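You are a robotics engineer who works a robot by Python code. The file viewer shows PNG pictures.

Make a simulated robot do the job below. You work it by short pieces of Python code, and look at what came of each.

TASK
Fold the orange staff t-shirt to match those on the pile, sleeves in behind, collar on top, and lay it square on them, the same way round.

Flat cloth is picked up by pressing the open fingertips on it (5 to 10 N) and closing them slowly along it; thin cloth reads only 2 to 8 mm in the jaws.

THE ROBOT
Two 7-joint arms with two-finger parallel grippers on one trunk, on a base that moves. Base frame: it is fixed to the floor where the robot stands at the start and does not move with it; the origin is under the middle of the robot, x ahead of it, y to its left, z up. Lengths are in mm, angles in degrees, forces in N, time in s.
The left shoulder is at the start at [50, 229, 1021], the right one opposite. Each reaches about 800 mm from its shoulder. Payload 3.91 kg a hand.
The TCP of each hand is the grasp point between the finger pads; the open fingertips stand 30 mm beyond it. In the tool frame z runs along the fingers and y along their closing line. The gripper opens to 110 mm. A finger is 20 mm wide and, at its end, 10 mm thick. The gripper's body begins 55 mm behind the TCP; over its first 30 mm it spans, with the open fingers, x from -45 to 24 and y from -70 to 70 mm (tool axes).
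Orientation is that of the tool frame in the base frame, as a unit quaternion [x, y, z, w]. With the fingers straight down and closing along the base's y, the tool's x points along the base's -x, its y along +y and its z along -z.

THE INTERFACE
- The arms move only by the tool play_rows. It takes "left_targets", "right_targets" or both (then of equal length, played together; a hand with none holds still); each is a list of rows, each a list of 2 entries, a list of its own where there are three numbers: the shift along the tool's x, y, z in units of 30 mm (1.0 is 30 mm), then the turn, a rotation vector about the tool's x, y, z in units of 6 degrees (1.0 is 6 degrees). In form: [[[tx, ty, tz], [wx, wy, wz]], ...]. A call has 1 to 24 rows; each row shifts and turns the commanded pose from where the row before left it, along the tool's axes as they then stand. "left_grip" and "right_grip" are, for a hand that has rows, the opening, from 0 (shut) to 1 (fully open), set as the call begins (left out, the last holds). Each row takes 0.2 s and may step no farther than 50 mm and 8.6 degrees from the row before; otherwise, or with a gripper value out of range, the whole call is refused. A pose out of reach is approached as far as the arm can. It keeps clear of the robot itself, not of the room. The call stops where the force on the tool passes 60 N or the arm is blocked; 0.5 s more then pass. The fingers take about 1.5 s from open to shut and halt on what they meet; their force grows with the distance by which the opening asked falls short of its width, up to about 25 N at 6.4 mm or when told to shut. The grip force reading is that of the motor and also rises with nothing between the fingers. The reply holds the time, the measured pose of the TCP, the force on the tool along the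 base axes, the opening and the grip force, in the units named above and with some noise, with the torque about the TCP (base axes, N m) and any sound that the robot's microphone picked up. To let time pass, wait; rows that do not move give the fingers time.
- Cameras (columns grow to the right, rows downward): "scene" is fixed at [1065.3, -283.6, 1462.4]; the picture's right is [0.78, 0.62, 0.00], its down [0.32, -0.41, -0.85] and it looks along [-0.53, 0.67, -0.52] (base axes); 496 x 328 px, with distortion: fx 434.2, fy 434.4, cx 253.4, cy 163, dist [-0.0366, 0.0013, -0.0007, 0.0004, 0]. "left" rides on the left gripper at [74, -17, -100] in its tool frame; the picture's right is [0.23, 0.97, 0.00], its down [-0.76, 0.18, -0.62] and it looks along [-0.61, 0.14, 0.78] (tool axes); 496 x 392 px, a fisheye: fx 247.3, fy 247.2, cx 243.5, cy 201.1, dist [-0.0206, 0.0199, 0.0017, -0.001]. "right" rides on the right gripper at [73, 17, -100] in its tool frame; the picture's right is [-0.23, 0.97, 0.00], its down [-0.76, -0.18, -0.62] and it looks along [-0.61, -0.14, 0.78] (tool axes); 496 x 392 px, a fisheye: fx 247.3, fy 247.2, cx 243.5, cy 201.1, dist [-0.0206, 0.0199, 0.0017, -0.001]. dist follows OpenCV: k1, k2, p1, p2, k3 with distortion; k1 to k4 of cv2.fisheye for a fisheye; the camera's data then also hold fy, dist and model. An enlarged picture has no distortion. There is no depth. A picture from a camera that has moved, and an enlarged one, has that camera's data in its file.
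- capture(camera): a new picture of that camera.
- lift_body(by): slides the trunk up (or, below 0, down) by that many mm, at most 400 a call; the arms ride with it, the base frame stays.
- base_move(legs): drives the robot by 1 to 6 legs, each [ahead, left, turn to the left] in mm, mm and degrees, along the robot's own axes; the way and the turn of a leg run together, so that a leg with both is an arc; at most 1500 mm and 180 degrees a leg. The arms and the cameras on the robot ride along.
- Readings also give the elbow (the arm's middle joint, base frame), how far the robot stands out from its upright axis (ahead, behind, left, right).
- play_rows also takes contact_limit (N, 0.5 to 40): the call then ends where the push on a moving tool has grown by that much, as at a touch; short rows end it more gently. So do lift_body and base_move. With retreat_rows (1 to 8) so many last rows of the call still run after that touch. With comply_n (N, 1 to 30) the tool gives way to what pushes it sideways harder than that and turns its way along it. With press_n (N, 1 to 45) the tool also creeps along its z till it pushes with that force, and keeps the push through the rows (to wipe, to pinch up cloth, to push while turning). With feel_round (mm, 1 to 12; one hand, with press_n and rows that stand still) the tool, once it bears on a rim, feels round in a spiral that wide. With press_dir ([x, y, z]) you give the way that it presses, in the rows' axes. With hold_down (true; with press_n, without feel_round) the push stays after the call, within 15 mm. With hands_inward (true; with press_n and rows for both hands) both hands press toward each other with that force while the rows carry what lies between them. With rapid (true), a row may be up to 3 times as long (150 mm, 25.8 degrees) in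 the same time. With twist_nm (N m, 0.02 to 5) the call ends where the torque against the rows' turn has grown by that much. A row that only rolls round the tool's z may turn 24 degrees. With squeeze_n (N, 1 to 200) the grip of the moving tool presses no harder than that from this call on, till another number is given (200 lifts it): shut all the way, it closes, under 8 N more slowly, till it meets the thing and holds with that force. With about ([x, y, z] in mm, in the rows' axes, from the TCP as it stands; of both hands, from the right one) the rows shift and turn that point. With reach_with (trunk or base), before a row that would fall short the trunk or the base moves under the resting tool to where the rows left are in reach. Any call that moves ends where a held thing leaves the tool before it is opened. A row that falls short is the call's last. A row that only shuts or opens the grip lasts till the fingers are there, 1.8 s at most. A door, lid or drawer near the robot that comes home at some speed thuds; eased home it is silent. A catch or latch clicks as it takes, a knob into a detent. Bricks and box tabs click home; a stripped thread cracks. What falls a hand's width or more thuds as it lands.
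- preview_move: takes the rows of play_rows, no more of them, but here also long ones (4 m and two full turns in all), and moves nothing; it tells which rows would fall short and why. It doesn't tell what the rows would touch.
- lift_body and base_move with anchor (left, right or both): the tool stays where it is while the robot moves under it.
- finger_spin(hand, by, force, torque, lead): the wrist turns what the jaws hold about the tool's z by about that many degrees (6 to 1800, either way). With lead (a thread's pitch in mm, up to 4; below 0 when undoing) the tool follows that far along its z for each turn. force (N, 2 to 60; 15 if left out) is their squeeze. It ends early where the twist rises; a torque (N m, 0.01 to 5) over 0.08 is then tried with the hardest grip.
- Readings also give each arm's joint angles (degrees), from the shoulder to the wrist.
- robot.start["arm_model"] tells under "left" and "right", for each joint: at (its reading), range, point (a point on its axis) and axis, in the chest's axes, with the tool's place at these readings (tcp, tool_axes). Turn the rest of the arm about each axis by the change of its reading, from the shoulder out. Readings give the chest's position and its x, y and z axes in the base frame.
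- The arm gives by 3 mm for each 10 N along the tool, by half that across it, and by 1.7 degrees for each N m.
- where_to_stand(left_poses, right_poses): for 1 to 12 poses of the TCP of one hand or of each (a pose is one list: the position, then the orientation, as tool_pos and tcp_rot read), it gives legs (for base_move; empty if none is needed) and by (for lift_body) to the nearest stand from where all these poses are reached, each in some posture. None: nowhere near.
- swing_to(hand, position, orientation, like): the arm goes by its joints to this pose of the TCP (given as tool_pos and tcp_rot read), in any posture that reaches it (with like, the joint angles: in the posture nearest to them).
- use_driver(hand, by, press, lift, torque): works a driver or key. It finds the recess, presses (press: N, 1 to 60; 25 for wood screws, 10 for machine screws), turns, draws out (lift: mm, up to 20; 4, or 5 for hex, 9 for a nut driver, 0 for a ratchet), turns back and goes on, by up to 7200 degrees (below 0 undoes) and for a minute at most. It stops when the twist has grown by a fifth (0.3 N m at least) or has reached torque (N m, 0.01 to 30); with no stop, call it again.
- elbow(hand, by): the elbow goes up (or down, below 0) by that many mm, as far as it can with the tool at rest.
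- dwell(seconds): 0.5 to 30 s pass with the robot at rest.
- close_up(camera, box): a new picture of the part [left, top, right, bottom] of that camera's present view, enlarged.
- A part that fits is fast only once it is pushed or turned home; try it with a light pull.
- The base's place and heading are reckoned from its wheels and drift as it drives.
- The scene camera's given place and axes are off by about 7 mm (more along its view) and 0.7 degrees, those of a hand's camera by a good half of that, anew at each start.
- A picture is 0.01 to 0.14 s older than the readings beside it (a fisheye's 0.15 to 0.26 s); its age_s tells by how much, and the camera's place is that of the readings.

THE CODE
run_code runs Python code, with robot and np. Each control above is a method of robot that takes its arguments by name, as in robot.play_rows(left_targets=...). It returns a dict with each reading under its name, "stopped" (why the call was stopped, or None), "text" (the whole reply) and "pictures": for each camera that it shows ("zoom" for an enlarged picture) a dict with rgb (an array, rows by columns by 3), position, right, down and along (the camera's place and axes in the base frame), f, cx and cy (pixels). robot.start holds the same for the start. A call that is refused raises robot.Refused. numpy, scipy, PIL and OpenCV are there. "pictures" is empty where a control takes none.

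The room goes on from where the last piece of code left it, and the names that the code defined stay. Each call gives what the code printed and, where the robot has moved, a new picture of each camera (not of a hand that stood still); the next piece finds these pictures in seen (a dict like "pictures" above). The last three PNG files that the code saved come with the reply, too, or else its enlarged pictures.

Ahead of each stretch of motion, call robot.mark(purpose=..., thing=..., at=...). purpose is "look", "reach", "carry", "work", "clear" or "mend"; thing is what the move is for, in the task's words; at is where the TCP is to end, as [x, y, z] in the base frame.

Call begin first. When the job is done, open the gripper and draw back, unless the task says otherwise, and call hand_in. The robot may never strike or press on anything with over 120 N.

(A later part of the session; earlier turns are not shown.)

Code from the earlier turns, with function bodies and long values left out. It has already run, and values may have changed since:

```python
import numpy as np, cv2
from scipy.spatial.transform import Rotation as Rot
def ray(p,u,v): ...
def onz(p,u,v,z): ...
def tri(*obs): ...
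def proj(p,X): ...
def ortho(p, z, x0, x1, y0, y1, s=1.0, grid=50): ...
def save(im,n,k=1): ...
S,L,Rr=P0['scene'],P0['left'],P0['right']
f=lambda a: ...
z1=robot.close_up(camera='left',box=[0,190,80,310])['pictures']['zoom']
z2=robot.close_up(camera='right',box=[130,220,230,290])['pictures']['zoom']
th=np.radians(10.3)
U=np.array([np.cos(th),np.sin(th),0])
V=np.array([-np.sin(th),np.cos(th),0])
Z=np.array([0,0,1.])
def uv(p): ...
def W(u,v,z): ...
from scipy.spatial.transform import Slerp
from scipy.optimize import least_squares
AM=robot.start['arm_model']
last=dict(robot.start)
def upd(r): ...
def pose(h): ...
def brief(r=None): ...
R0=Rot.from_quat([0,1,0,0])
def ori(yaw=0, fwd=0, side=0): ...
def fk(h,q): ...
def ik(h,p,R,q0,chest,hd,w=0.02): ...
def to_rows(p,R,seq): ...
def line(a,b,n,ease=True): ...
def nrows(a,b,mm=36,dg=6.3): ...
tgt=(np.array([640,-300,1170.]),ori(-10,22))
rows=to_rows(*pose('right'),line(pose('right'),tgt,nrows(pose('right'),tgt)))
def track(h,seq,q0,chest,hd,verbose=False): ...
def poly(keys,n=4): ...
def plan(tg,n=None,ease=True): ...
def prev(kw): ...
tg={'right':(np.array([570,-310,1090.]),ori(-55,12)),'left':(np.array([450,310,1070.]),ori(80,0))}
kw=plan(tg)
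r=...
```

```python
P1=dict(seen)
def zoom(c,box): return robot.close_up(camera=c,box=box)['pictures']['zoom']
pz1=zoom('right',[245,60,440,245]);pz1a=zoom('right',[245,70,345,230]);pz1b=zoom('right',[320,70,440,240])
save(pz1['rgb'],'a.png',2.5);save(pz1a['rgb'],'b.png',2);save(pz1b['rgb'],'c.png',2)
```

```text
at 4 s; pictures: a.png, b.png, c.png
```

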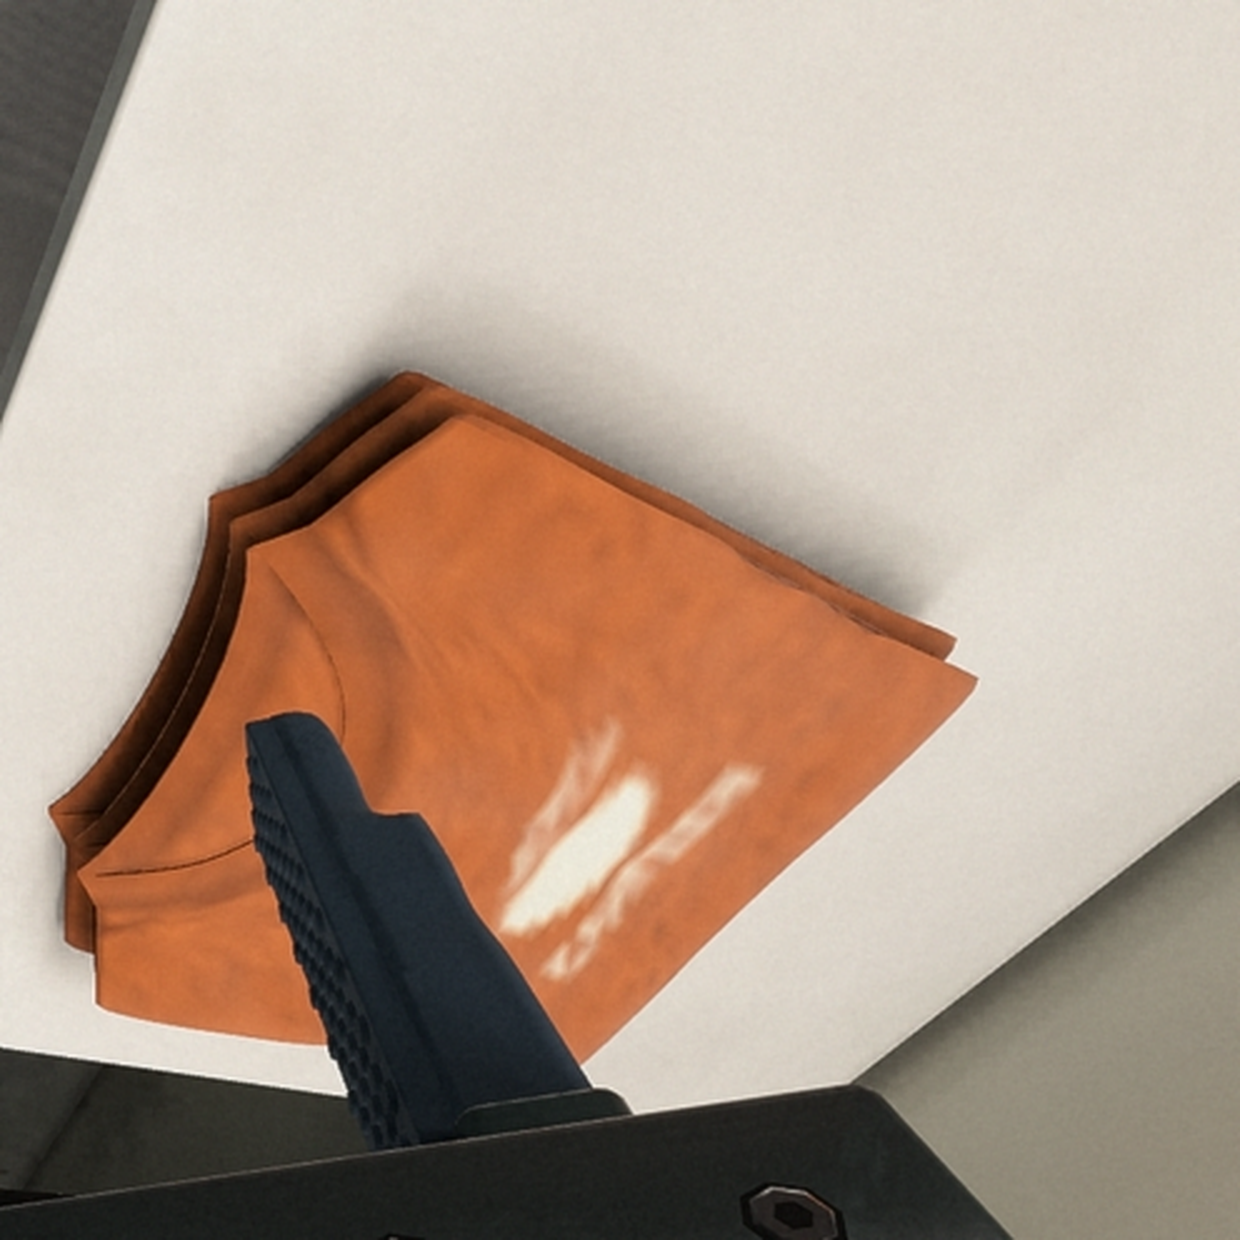

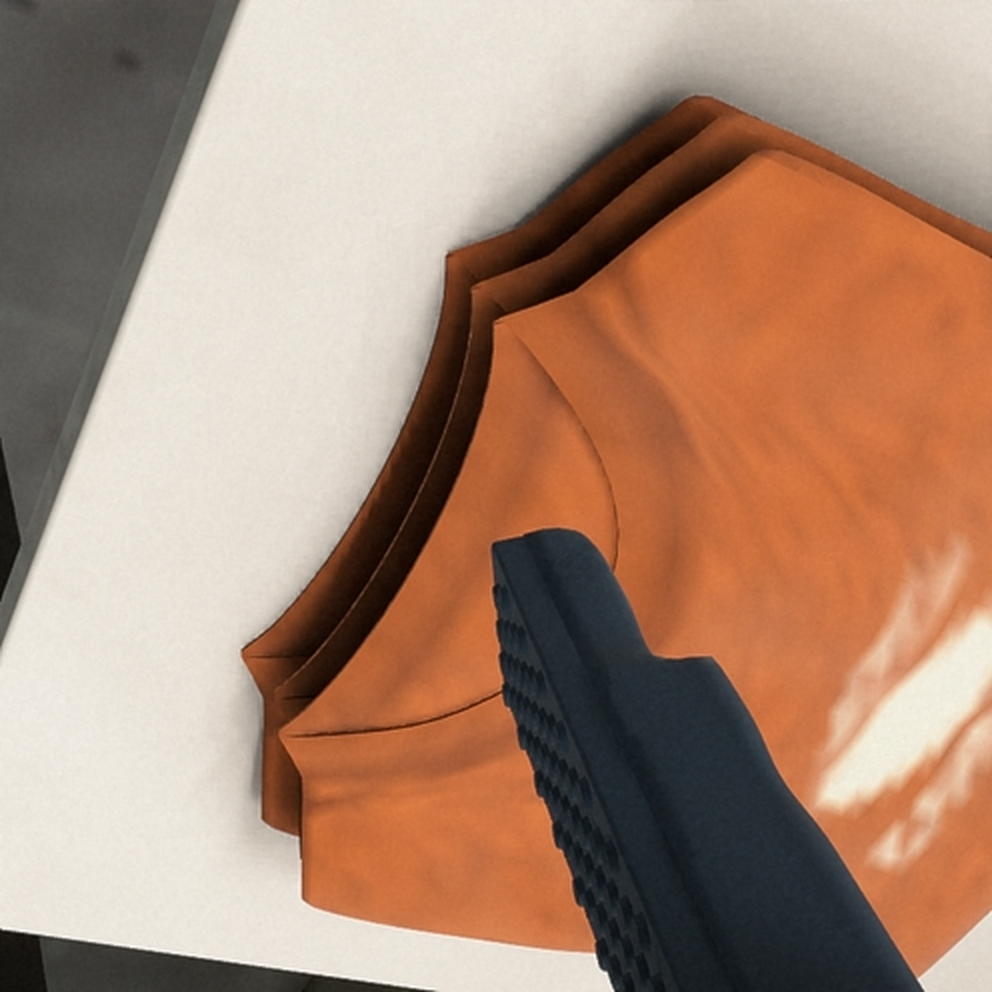

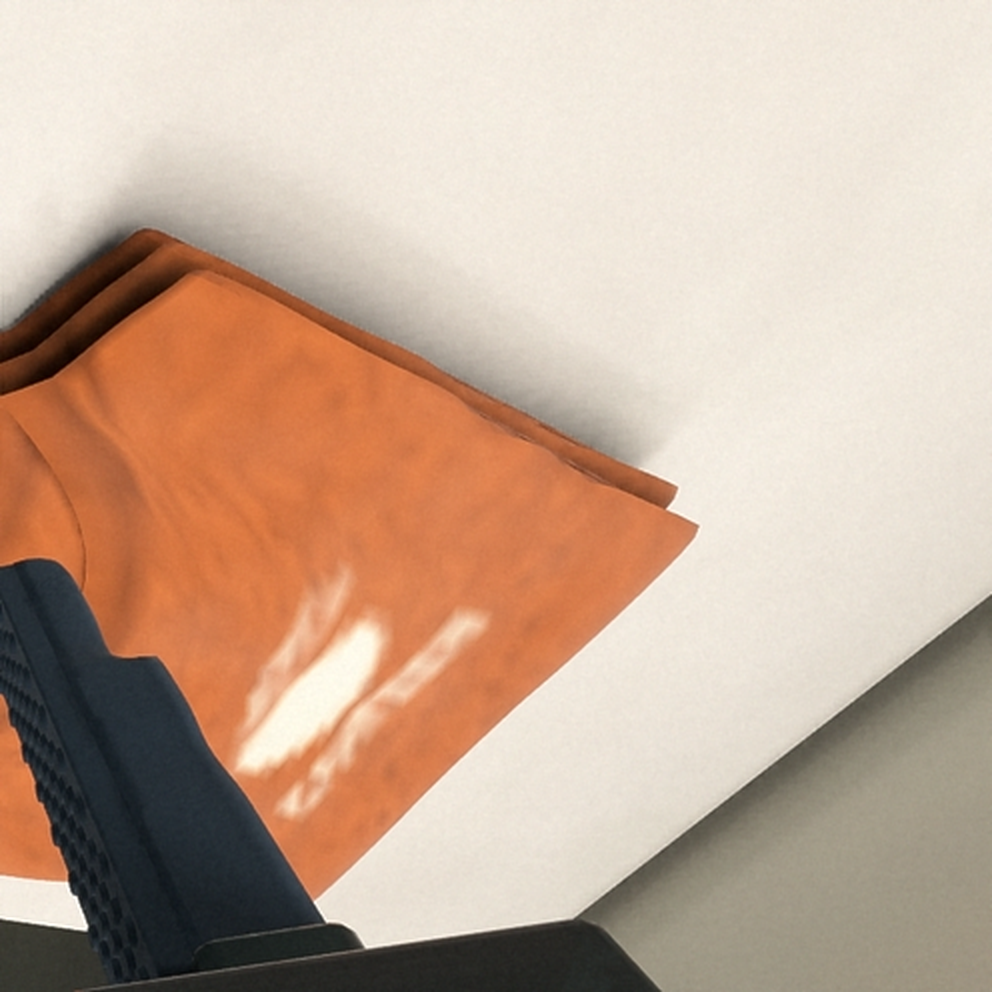

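```python
g=lambda a,k:(a+.5)/k-.5
def T(*o):
    x,e=tri(*o);return uv(x),e
print('top near neck pt L',T((pz1,g(247,2.5),g(548,2.5)),(z1,229,104)))
print('top neck pt R',T((pz1,g(78,2.5),g(874,2.5)),(z1,37,113)))
print('bottom neck pt L',T((pz1,g(210,2.5),g(497,2.5)),(z1,247,87)))
print('bottom neck pt R',T((pz1,g(49,2.5),g(808,2.5)),(z1,89,80)))
print('top shoulder L',T((pz1,g(465,2.5),g(418,2.5)),(z2,291,272)))
print('bottom shoulder L',T((pz1,g(408,2.5),g(373,2.5)),(z2,312,208)))
robot.mark(purpose='reach',thing='orange t-shirt',at=(pose('right')[0]+[0,0,120]).tolist())
r=upd(robot.lift_body(by=120));brief(r)
pz2=zoom('right',[235,70,430,255]);P2={c:robot.capture(camera=c)['pictures'][c] for c in('left','right','scene')}
def orthoT(p,z,u0,u1,v0,v1,s=1.0,grid=50):
    q=dict(p);M=np.array([U,V,Z])
    for k in('position','right','down','along'): q[k]=M@np.array(p[k])
    return ortho(q,z,u0,u1,v0,v1,s,grid)
save(pz2['rgb'],'a.png',2.5)
```

```text
top near neck pt L (array([ 674. , -419.3,  808.4]), [3.5, 3.5])
top neck pt R (array([ 667.4, -568. ,  831.3]), [0.5, 0.5])
bottom neck pt L (array([ 661.5, -409.8,  792.1]), [0.4, 0.4])
bottom neck pt R (array([ 660.7, -561.7,  790.4]), [0.1, 0.1])
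top shoulder L (array([ 717.6, -347.7,  836.2]), [3.6, 3.6])
bottom shoulder L (array([ 716.9, -344. ,  793.9]), [4.8, 4.8])
t 5.5 stopped None base [3.7, -2.7, 0.3] chest [0.3, -0.1, 1140.4]
  left uvz [ 498.3  224.3 1188.2] F [0.0, 0.0, 0.1] w 63.6 0.1 q [-26.5, 139.2, 37.8, 86.3, -47.6, 92.8, -64.7] elb [ 245.7  384.3 1350.1]
  right uvz [ 505.8 -406.8 1208.8] F [0.2, 0.2, -0.2] w 63.6 0.1 q [129.2, 36.0, -114.0, 58.4, -65.6, 95.1, -115.9] elb [ 183.2 -435.7 1300.1]
at 5 s; pictures: scene, right, left, a.png
```

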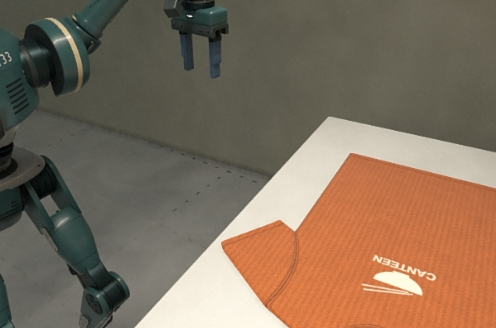

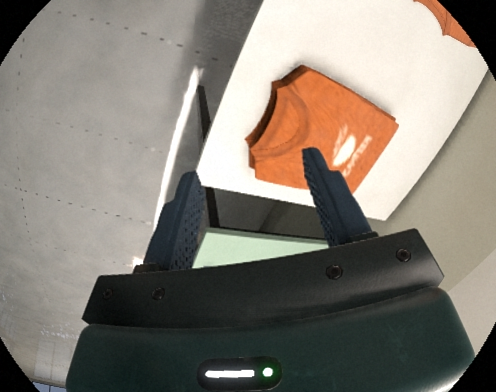

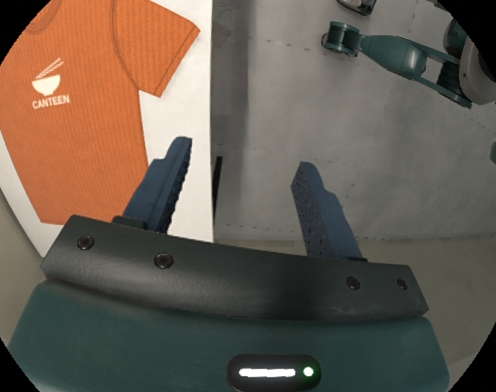

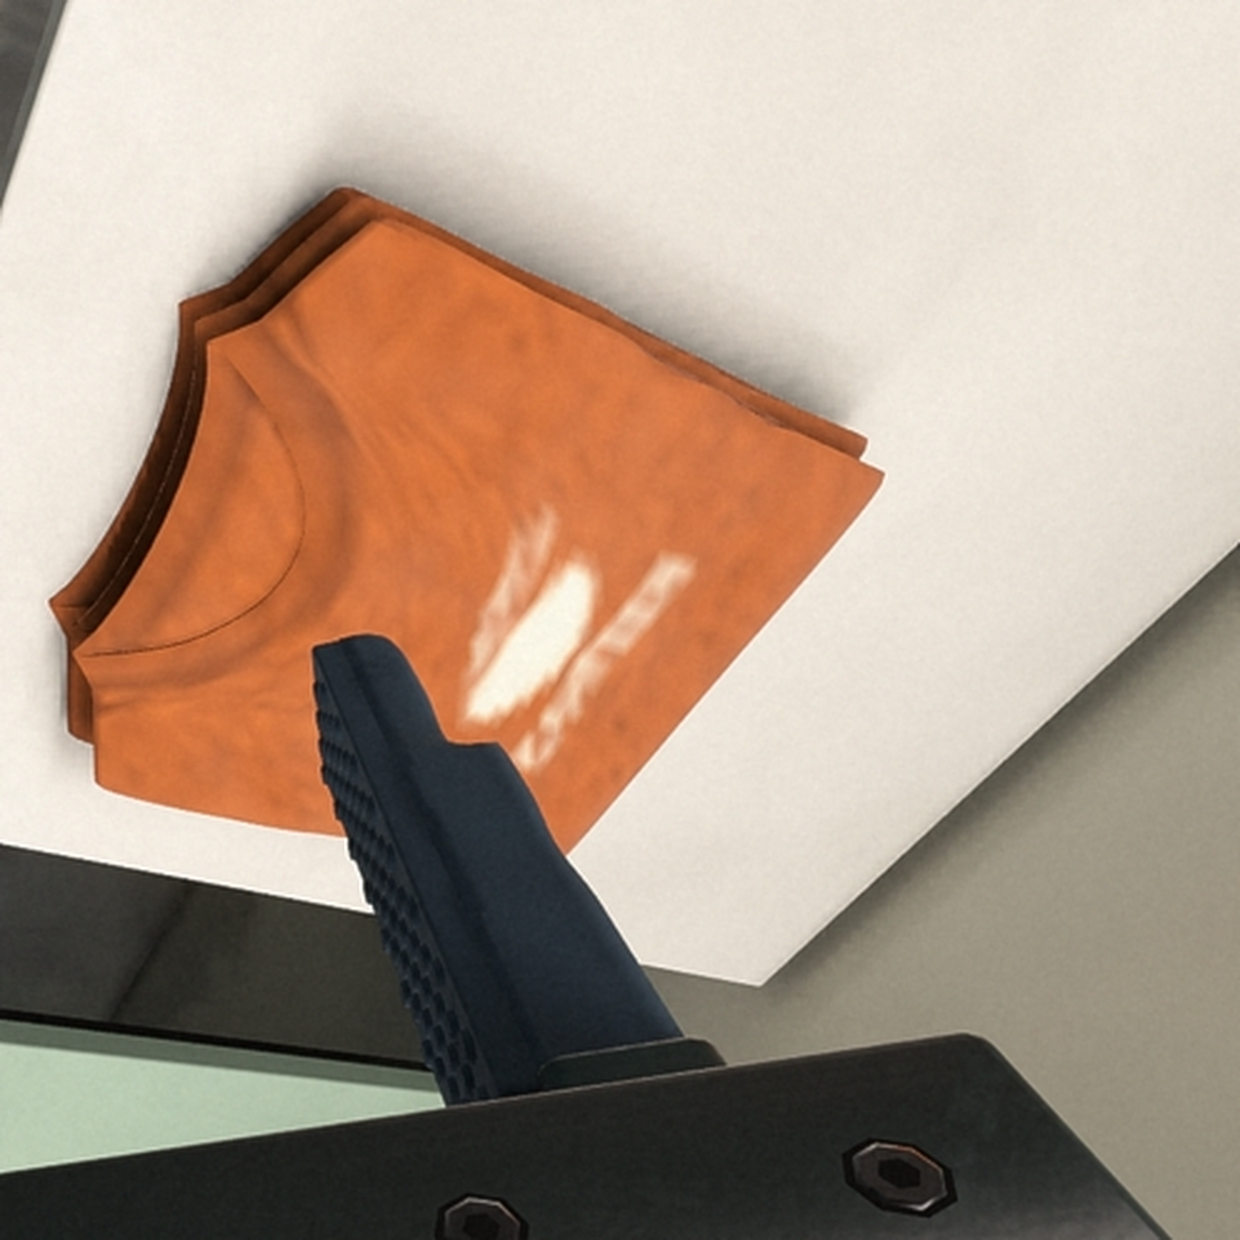

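```python
k=2.5
for n,a,b in[('top neckL',(247,548),(209,343)),('top neckR',(78,874),(74,653)),('bot neckL',(210,497),(181,303)),('bot neckR',(49,808),(49,601)),('top far L',(978,680),(885,473)),('mid far L',(957,638),(867,439)),('top shR',(97,1003),(96,783)),('top shL',(465,418),(378,222)),('bowl R',(503,925),(465,715))]:
    print(n,T((pz1,g(a[0],k),g(a[1],k)),(pz2,g(b[0],k),g(b[1],k))))
print('table far right corner',uv(onz(pz2,g(762,k),g(986,k),792)))
save(orthoT(pz2,838,600,1100,-720,-250,2),'a.png')
lz=zoom('left',[0,0,230,260])
save(orthoT(P2['left'],797,520,1400,-100,920,1.2),'b.png')
save(zoom('left',[130,15,215,110])['rgb'],'c.png',2)
```

```text
top neckL (array([ 660.5, -411.9,  838.2]), [0.3, 0.3])
top neckR (array([ 659.6, -557.8,  846. ]), [0.6, 0.6])
bot neckL (array([ 655.7, -407.3,  804. ]), [0.3, 0.3])
bot neckR (array([ 654.4, -554.1,  803.2]), [0.2, 0.2])
top far L (array([ 995.8, -349.8,  867. ]), [1.5, 1.5])
mid far L (array([ 993.7, -340.7,  847.6]), [0.9, 0.9])
top shR (array([ 698.2, -621.9,  854.8]), [0.6, 0.6])
top shL (array([ 687.6, -347.9,  870.9]), [0.3, 0.3])
bowl R (array([ 873.3, -525.4,  862.7]), [0.3, 0.3])
table far right corner [1404.7 -718.3  792. ]
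at 5 s; pictures: a.png, b.png, c.png
```

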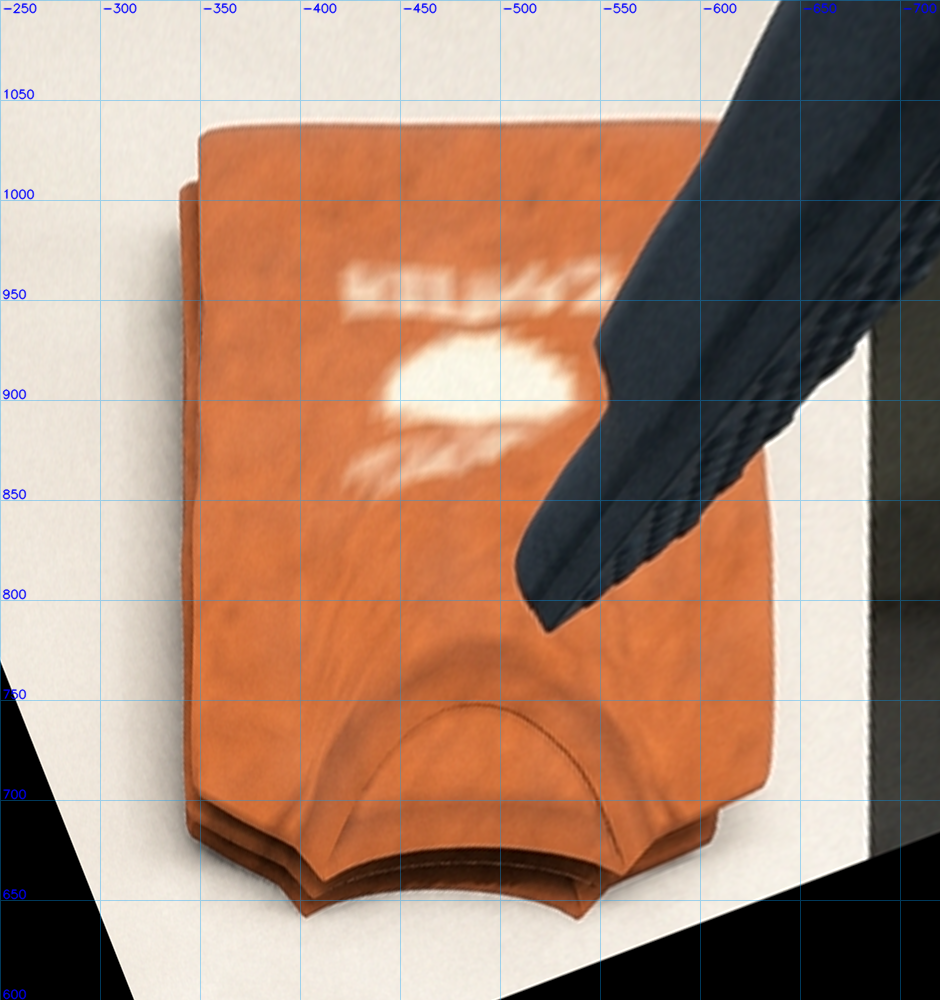

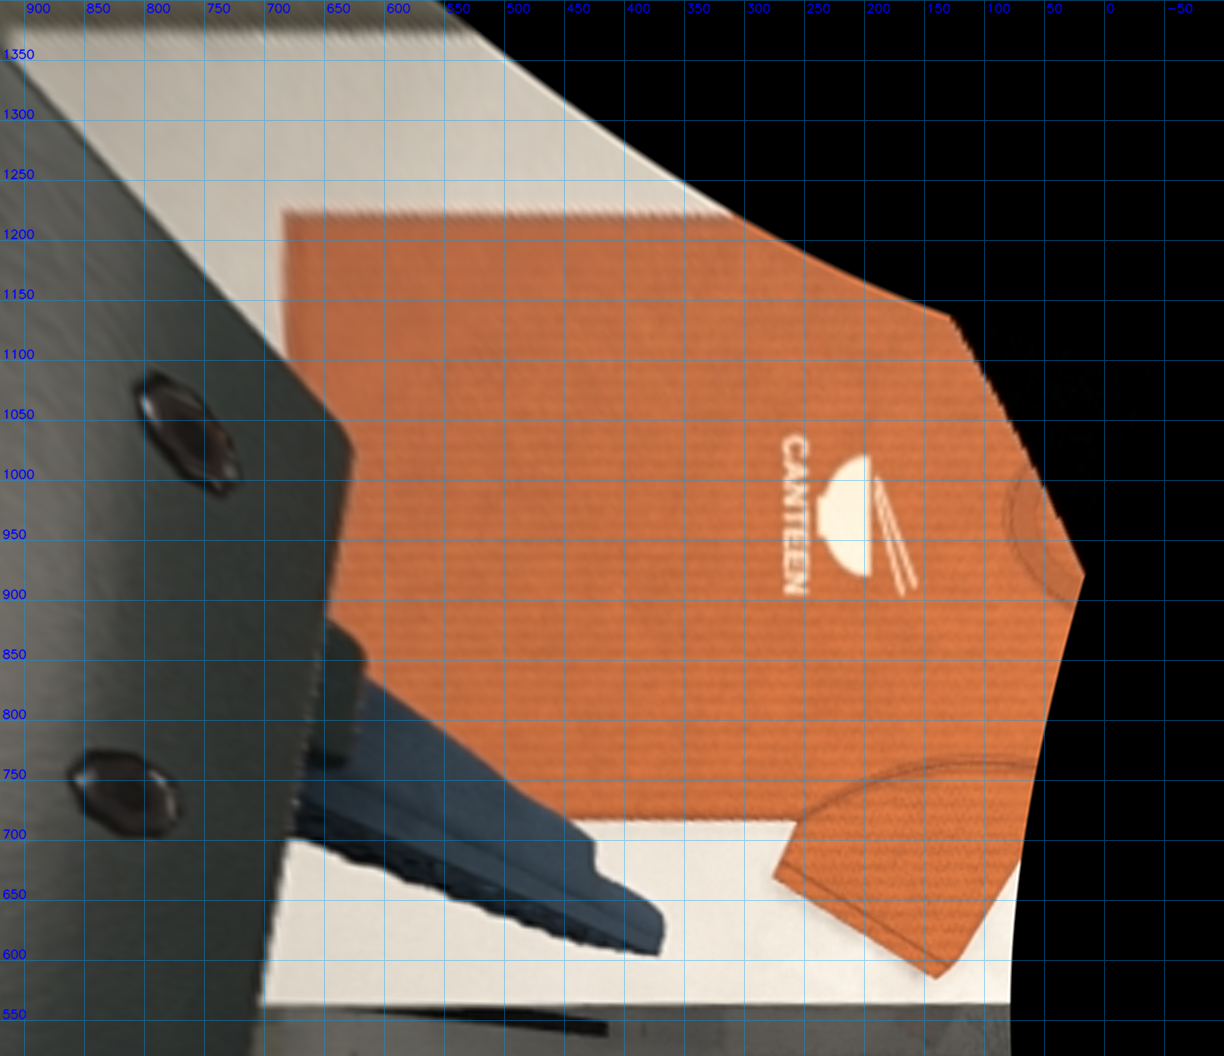

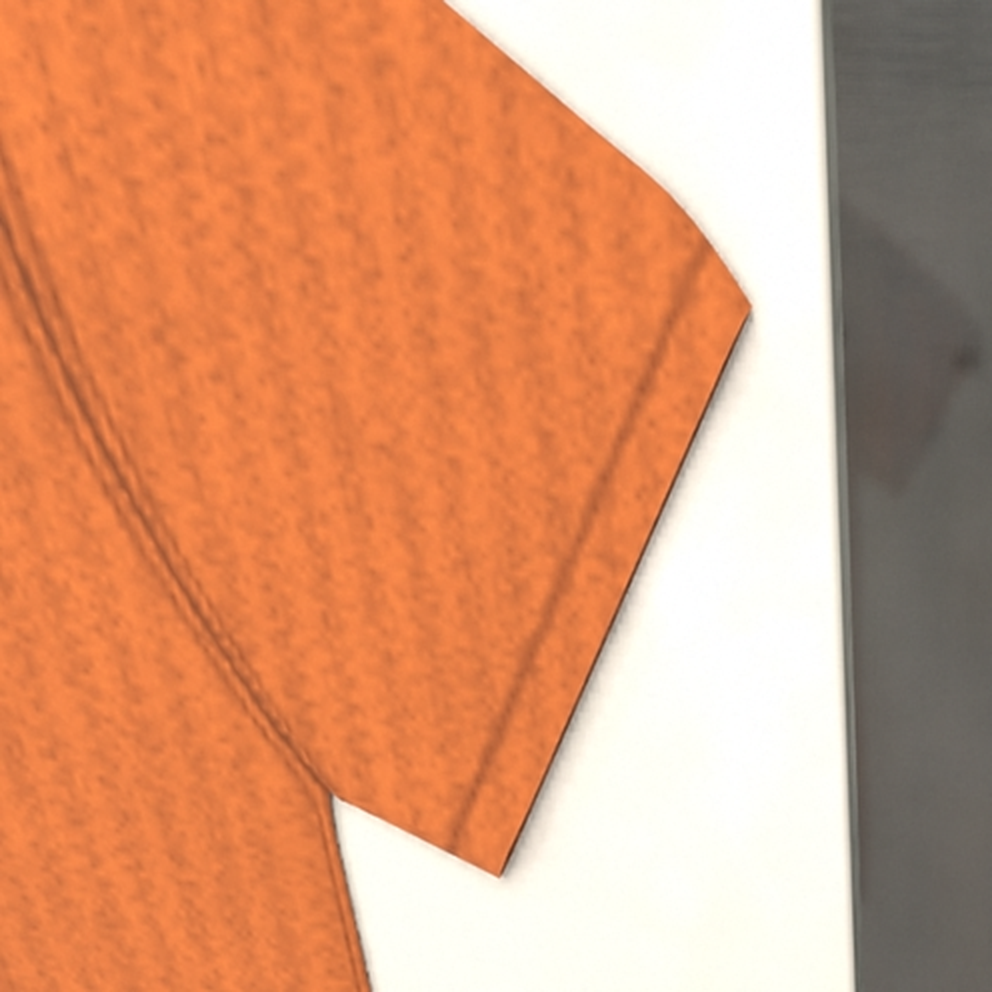

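```python
def leg_to(u,v,hd):
    x,y,h=last['robot x, y, heading'];d=(W(u,v,0)[:2]-[x,y]);t=np.radians(hd-h);a=np.radians(h)+t/2
    s=np.sinc(t/2/np.pi);return [float((d[0]*np.cos(a)+d[1]*np.sin(a))/s),float((-d[0]*np.sin(a)+d[1]*np.cos(a))/s),float(hd-h)]
lg=leg_to(310,342,10.3);print(lg)
robot.mark(purpose='reach',thing='orange t-shirt',at=W(310+450,342+310,1190).tolist())
r=upd(robot.base_move(legs=[lg]));brief(r);print(r['text'])
b=last['robot x, y, heading'];print(uv([b[0],b[1],0]))
```

```text
[275.9283974141162, 371.2180800413317, 10.0]
t 9.6 stopped None base [242.0, 395.9, 10.1] chest [241.8, 396.8, 1140.4]
  left uvz [ 759.5  656.1 1189.3] F [-0.4, 0.1, -0.2] w 63.6 0.0 q [-26.5, 139.3, 37.9, 86.2, -47.6, 92.9, -64.7] elb [ 482.2  768.2 1351.1]
  right uvz [ 878.3   36.2 1210.1] F [-0.1, 0.2, 0.0] w 63.6 0.0 q [129.3, 35.9, -113.9, 58.3, -65.6, 95.2, -116.0] elb [ 565.3  -48.8 1300. ]
time_s: 9.6
left_tool_pos: [630.0, 781.3, 1189.3]
left_tcp_rot: [0.769, -0.639, -0.001, -0.002]
left_force: [-0.4, 0.1, -0.2]
left_torque: [0.01, -0.06, 0.0]
left_gripper_width: 63.6
left_gripper_force: 0.0
left_joint angles: [-26.5, 139.3, 37.9, 86.2, -47.6, 92.9, -64.7]
left_elbow: [337.1, 842.0, 1351.1]
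right_tool_pos: [857.7, 192.7, 1210.1]
right_tcp_rot: [0.295, 0.95, 0.064, 0.081]
right_force: [-0.1, 0.2, 0.0]
right_torque: [-0.01, 0.0, -0.01]
right_gripper_width: 63.6
right_gripper_force: 0.0
right_joint angles: [129.3, 35.9, -113.9, 58.3, -65.6, 95.2, -116.0]
right_elbow: [564.9, 53.1, 1300.0]
trunk travel left (down, up): [-360.0, 143.0]
robot x, y, heading: [242.0, 395.9, 10.1]
stands out: [610.0, 300.0, 500.0, 460.0]
chest position: [241.8, 396.8, 1140.4]
chest axes: [[0.9843, 0.1766, -0.0001], [-0.1766, 0.9843, -0.0002], [0.0, 0.0002, 1.0]]
[308.9 346.2   0. ]
at 10 s; pictures: scene, right, left
```

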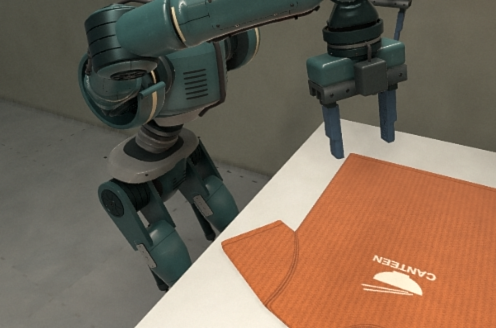

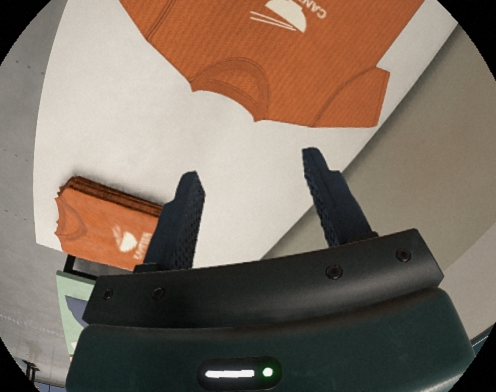

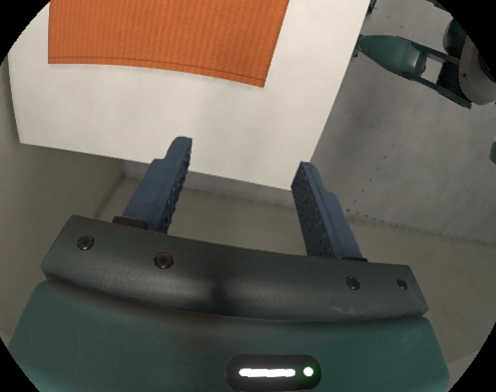

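```python
P3=dict(seen)
save(orthoT(P3['right'],795,540,1400,-100,300,1.6),'a.png')
save(orthoT(P3['left'],795,540,1400,550,950,1.6),'b.png')
pz3=zoom('right',[45,165,175,275]);save(pz3['rgb'],'c.png',2.5)
rz3=zoom('right',[140,20,300,140]);lz3=zoom('left',[30,0,290,120])
```

```text
at 10 s; pictures: a.png, b.png, c.png
```

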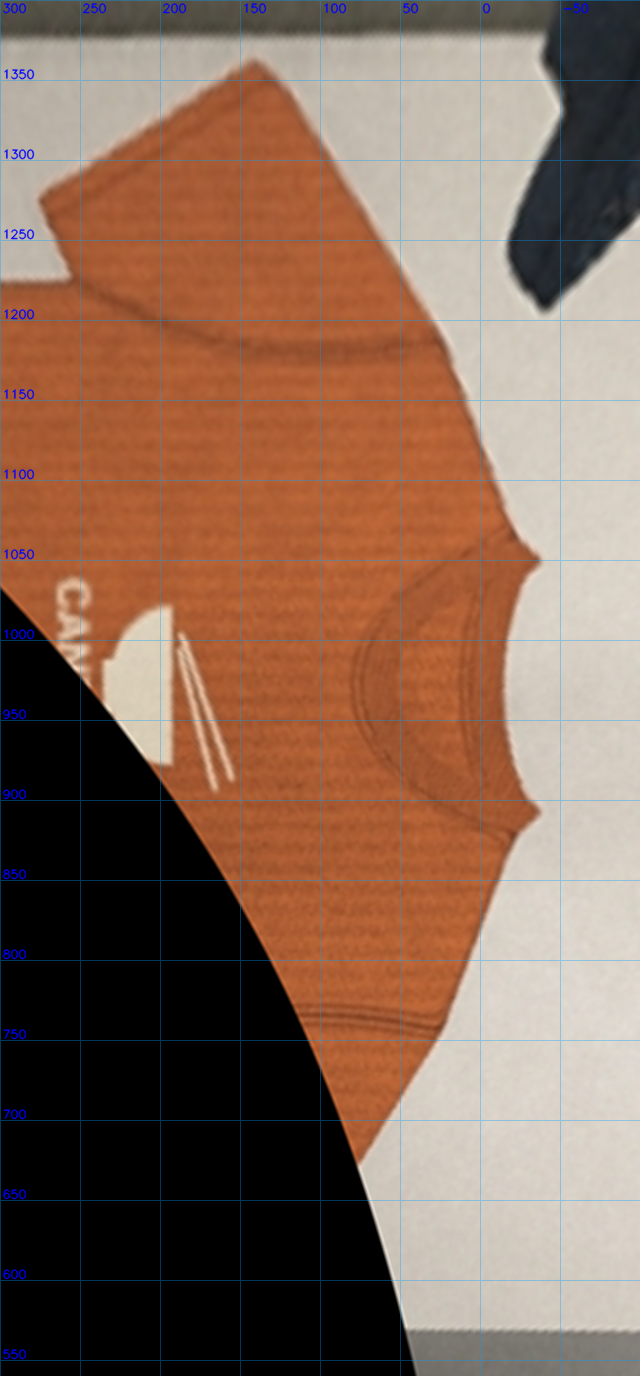

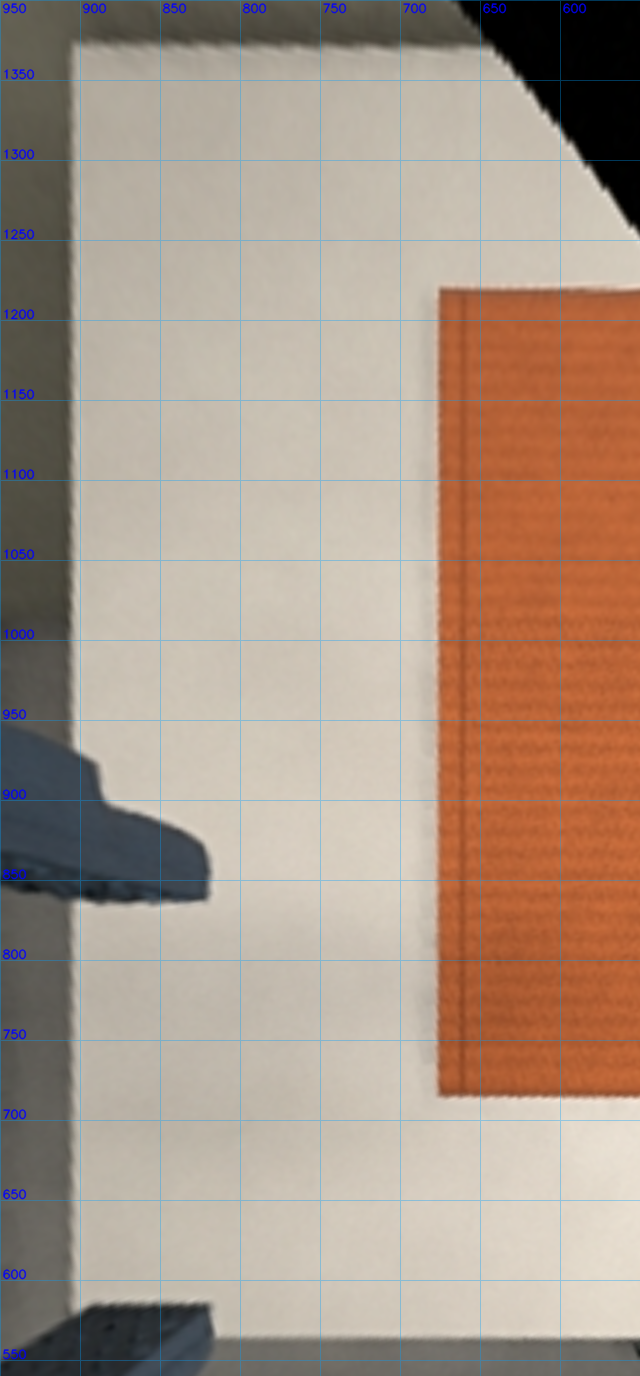

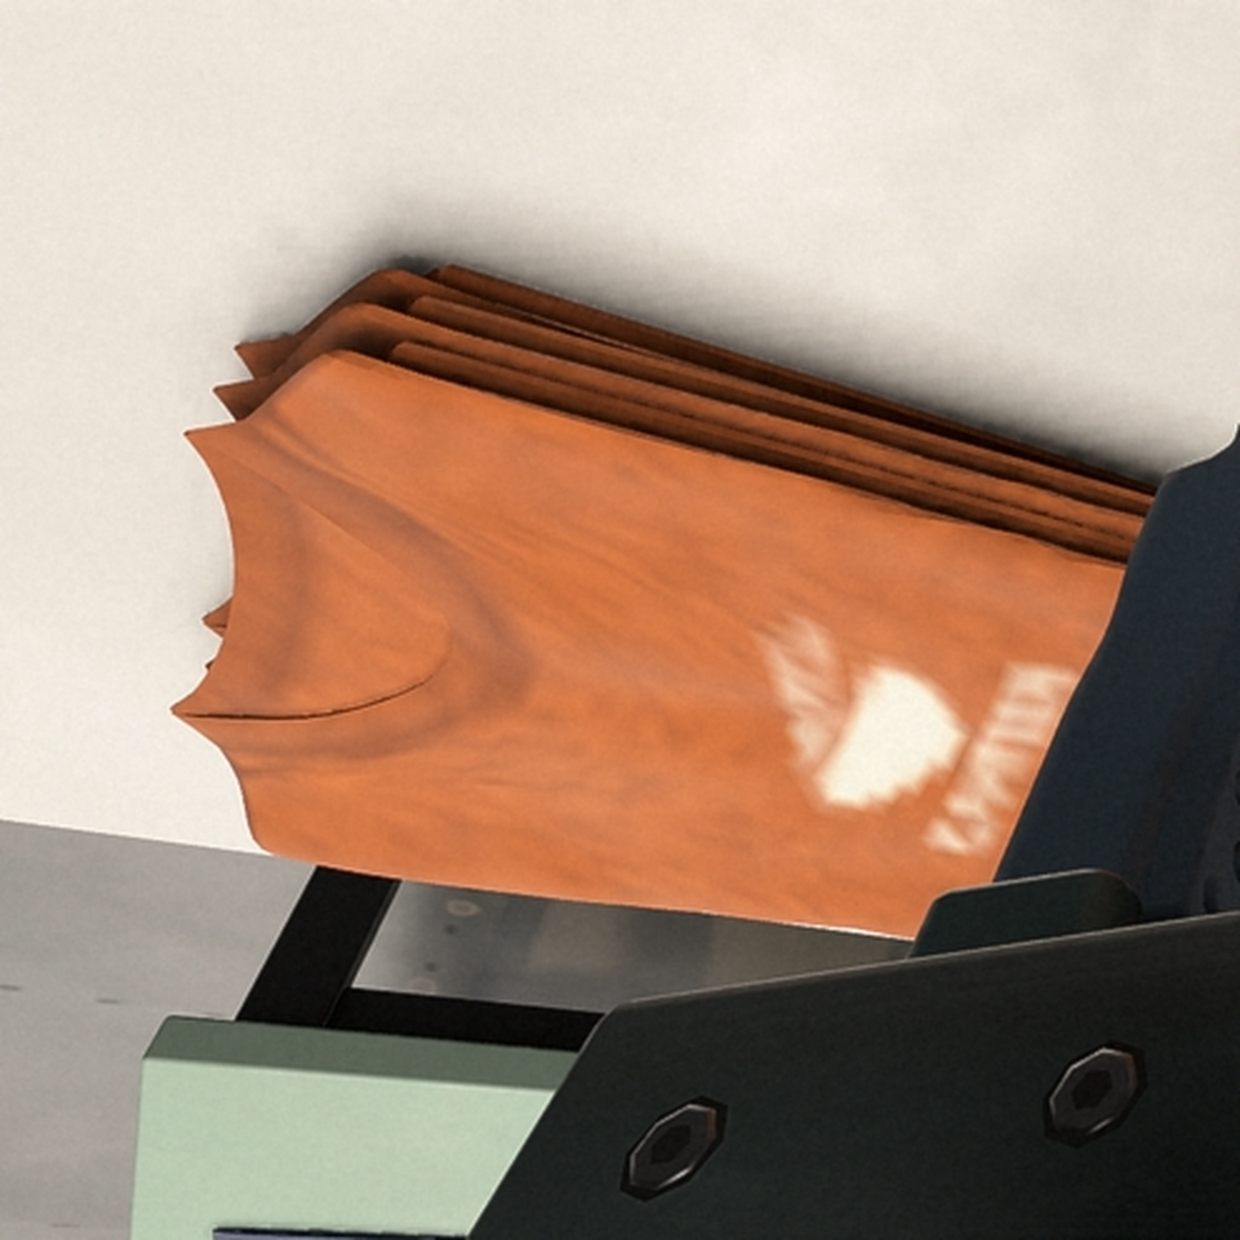

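```python
G=lambda p,a:(p,g(a[0],2.5),g(a[1],2.5))
print('top neckL',T(G(pz1,(247,548)),G(pz2,(209,343)),G(pz3,(184,433))))
print('top neckR',T(G(pz1,(78,874)),G(pz2,(74,653)),G(pz3,(171,711))))
print('bot neckL',T(G(pz1,(210,497)),G(pz2,(181,303)),G(pz3,(234,348))))
print('bot neckR',T(G(pz1,(49,808)),G(pz2,(49,601)),G(pz3,(203,622))))
print('top shL',T(G(pz1,(465,418)),G(pz2,(378,222)),G(pz3,(325,355))))
print('top shR',T(G(pz1,(97,1003)),G(pz2,(96,783)),G(pz3,(258,845))))
print('bowl R',T(G(pz1,(503,925)),G(pz2,(465,715)),G(pz3,(825,800))))
print('bowl L',T(G(pz1,(640,778)),G(pz2,(575,563)),G(pz3,(872,668))))
print('text L',T(G(pz1,(748,772)),G(pz2,(680,560)),G(pz3,(1040,667))))
for z in(840,850,860,870):
    print(z,'farL',uv(onz(*G(pz1,(978,680)),z)),uv(onz(*G(pz2,(885,473)),z)),'far edge',uv(onz(*G(pz1,(585,1058)),z)),uv(onz(*G(pz2,(570,850)),z)), 'left edge',uv(onz(*G(pz3,(1120,568)),z)),'right edge',uv(onz(*G(pz3,(900,938)),z)),uv(onz(*G(pz2,(335,835)),z)))
# shirt height by matching top views
def pt(p,u,v,z): return (p,*proj(p,W(u,v,z)))
print('bowl corner',T(pt(P3['right'],922,192,795),pt(P2['left'],920,195,797)))
print('hem near',T(pt(P3['left'],715,676,795),(S,f(1052),f(459))))
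print('hem far',T(pt(P3['left'],1219,676,795),pt(P2['left'],1223,684,797)))
save(orthoT(pz1,855,600,1100,-720,-250,1.8),'a.png');save(orthoT(pz2,855,600,1100,-720,-250,1.8),'b.png');save(orthoT(pz3,855,600,1100,-720,-250,1.8),'c.png')
```

```text
top neckL (array([ 657.3, -410.4,  842.5]), [0.9, 1.4, 2.2])
top neckR (array([ 659.1, -557.3,  845.1]), [1.3, 1.3, 2.3])
bot neckL (array([ 655.2, -406.6,  803.3]), [1.3, 1.0, 2.2])
bot neckR (array([ 652.7, -552.5,  805.4]), [0.5, 0.9, 1.4])
top shL (array([ 694.9, -347.3,  857.1]), [2.5, 1.3, 3.2])
top shR (array([ 693.4, -616.3,  859.8]), [1.1, 2.4, 3.3])
bowl R (array([ 877.2, -526.9,  858.7]), [0.9, 0.4, 0.9])
bowl L (array([ 874.1, -436. ,  861.6]), [2.7, 0.2, 2.6])
text L (array([ 932.8, -418.8,  858.1]), [2.8, 0.6, 2.5])
840 farL [1041.9 -352.5  840. ] [1029.4 -349.   840. ] far edge [1046.  -617.3  840. ] [1037.  -603.6  840. ] left edge [ 946.3 -367.8  840. ] right edge [ 936.3 -653.   840. ] [ 867.  -630.6  840. ]
850 farL [1024.8 -352.1  850. ] [1017.  -348.7  850. ] far edge [1028.8 -609.1  850. ] [1024.5 -597.9  850. ] left edge [ 943.5 -357.8  850. ] right edge [ 933.8 -636.7  850. ] [ 858.1 -624.3  850. ]
860 farL [1007.7 -351.6  860. ] [1004.6 -348.5  860. ] far edge [1011.6 -600.9  860. ] [1011.9 -592.1  860. ] left edge [ 940.7 -347.7  860. ] right edge [ 931.2 -620.5  860. ] [ 849.3 -617.9  860. ]
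870 farL [ 990.6 -351.2  870. ] [ 992.2 -348.2  870. ] far edge [ 994.4 -592.7  870. ] [ 999.3 -586.3  870. ] left edge [ 937.9 -337.7  870. ] right edge [ 928.6 -604.3  870. ] [ 840.4 -611.5  870. ]
bowl corner (array([922.5, 193.9, 793.5]), [1.6, 1.6])
hem near (array([718.5, 675.2, 801.4]), [2.8, 2.8])
hem far (array([1208.7,  673.6,  806.6]), [0.1, 0.1])
at 10 s; pictures: a.png, b.png, c.png
```

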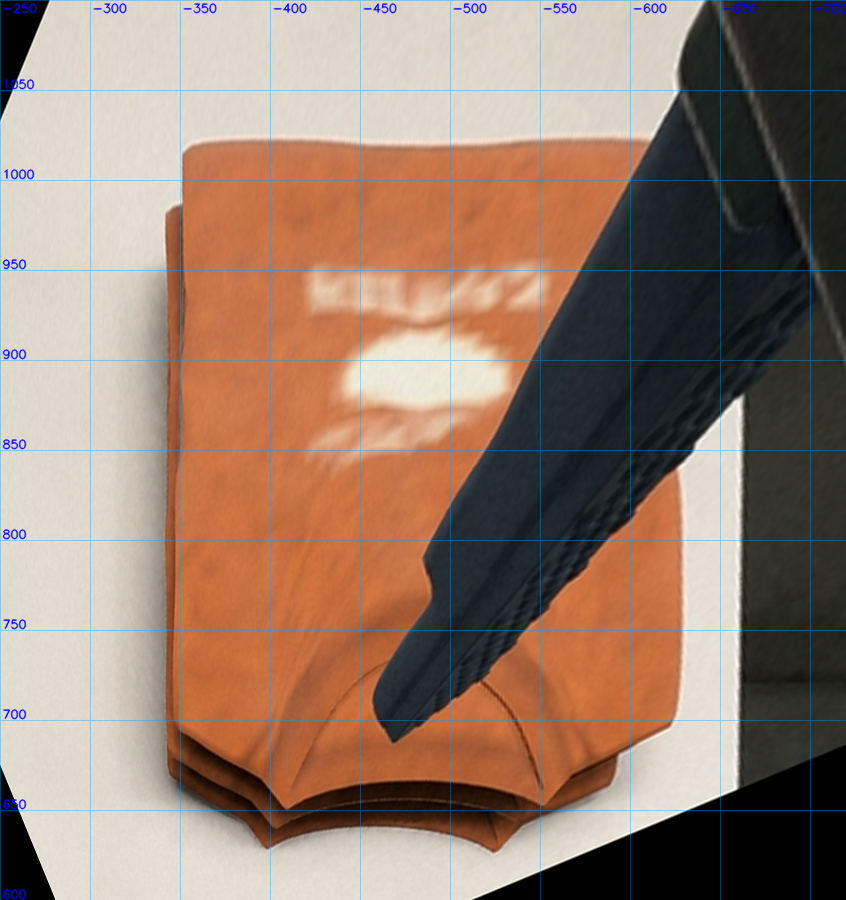

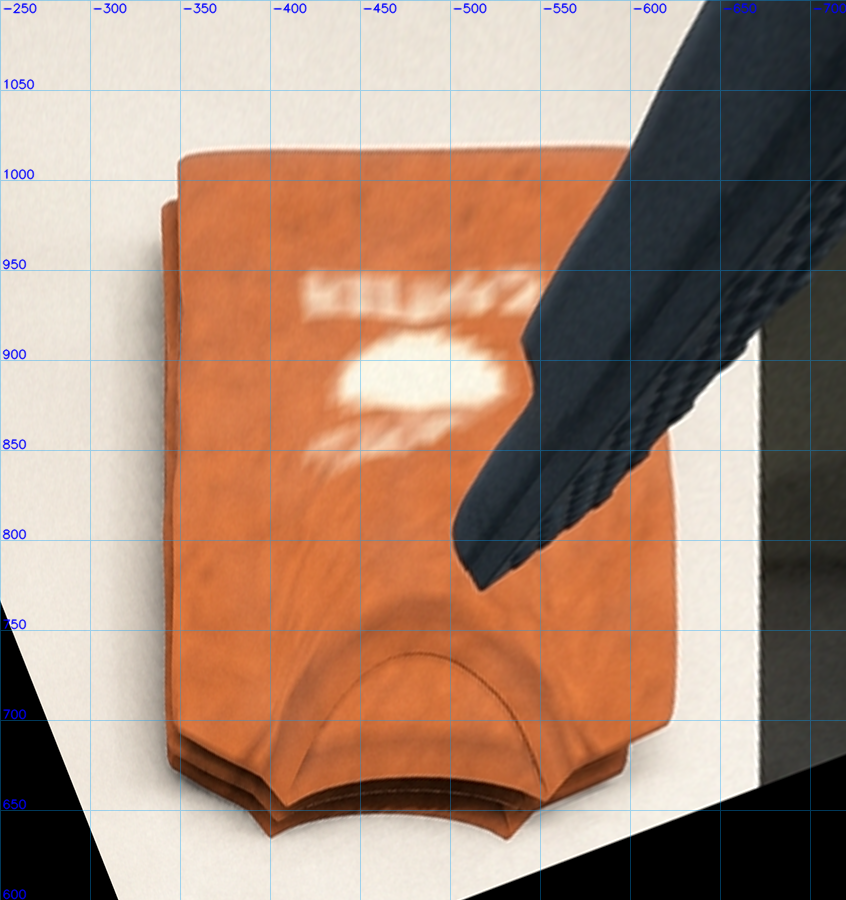

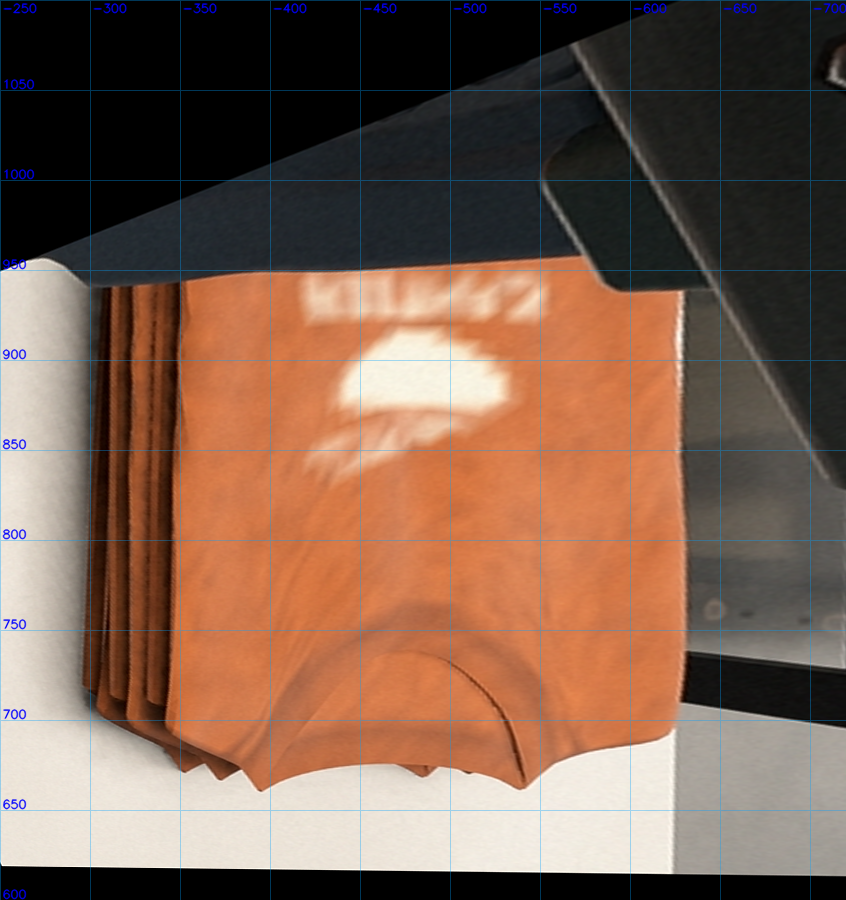

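```python
YW={'left':90,'right':-90}
def keysrows(h,keys): return to_rows(*pose(h),keys)
u1={'left':828,'right':832};v1={'left':655,'right':22}
kw={}
for h in YW:
    u,v=u1[h],v1[h]
    kw[h+'_targets']=keysrows(h,[(W(u,v,848),ori(YW[h])),(W(u,v,826),ori(YW[h])),(W(u+20,v,950),ori(YW[h],5)),(W(u+70,v,1100),ori(YW[h],15)),(W(u-50,v,950),ori(YW[h],25)),(W(u-170,v,835),ori(YW[h],35)),(W(u-195,v,830),ori(YW[h],35)),(W(u-225,v,880),ori(YW[h],30))])
prev(kw)
```

```text
preview: left hand would fall short: row 2, 7, 8 (row 2: joint 1, 2 at its end (1 is at the shoulder); short by 23.0 mm and 0.0 degrees; the last pose is in reach with the trunk moved by 100.0 mm; with reach_with the robot looks for a place from which the rows are in reach)
right hand would fall short: row 8 (row 8: joint 4 at its end (1 is at the shoulder); short by 30.0 mm and 2.0 degrees; the last pose is in reach with the trunk moved by 50.0 mm; with reach_with the robot looks for a place from which the rows are in reach)
at 10 s; pictures: scene
```

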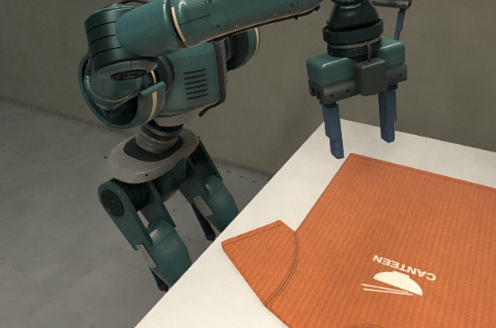

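```python
def chest(): 
    a=last['chest axes'][0];return np.array(last['chest position']),np.degrees(np.arctan2(a[1],a[0]))
ch,hd=chest()
qr=np.array(last['right_joint angles'])
for p,R in line(pose('right'),(W(832,22,905),ori(-90)),8): qr,e=ik('right',p,R,qr,ch,hd,0.05)
print(qr.round(),e)
for q0 in(qr,[90,35,-80,70,-60,80,-60],[70,45,-60,70,-60,80,-60]):
    ql,e=ik('left',W(828,655,905),ori(90),np.array(q0,float),ch,hd,0.05);print(ql.round(),e)
    qa=np.array(last['left_joint angles']);Rc=Rot.from_euler('z',hd,degrees=True)
    print([uv(Rc.apply(fk('left',qa+(ql-qa)*t)[0])+ch).round().tolist() for t in np.linspace(0,1,7)])
```

```text
[ 109.   46. -129.   82.  -73.   68.  -62.] 0.004307365650008222
[ 109.   45. -129.   85.  -73.   67.  -58.] 0.006250345010654292
[[760.0, 656.0, 1190.0], [715.0, 820.0, 1172.0], [678.0, 890.0, 1075.0], [698.0, 853.0, 962.0], [747.0, 754.0, 894.0], [789.0, 667.0, 878.0], [828.0, 655.0, 905.0]]
[ 89.  51. -97.  85. -90.  83. -56.] 0.04273344159491403
[[760.0, 656.0, 1190.0], [719.0, 810.0, 1180.0], [679.0, 892.0, 1102.0], [682.0, 888.0, 998.0], [726.0, 818.0, 920.0], [780.0, 726.0, 891.0], [828.0, 655.0, 905.0]]
[ 76.  51. -78.  85. -99.  91. -57.] 0.03930720953128599
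[[760.0, 656.0, 1190.0], [722.0, 804.0, 1181.0], [682.0, 889.0, 1110.0], [679.0, 897.0, 1011.0], [718.0, 839.0, 930.0], [774.0, 747.0, 895.0], [828.0, 655.0, 905.0]]
at 10 s; pictures: none, as the robot has not moved
```

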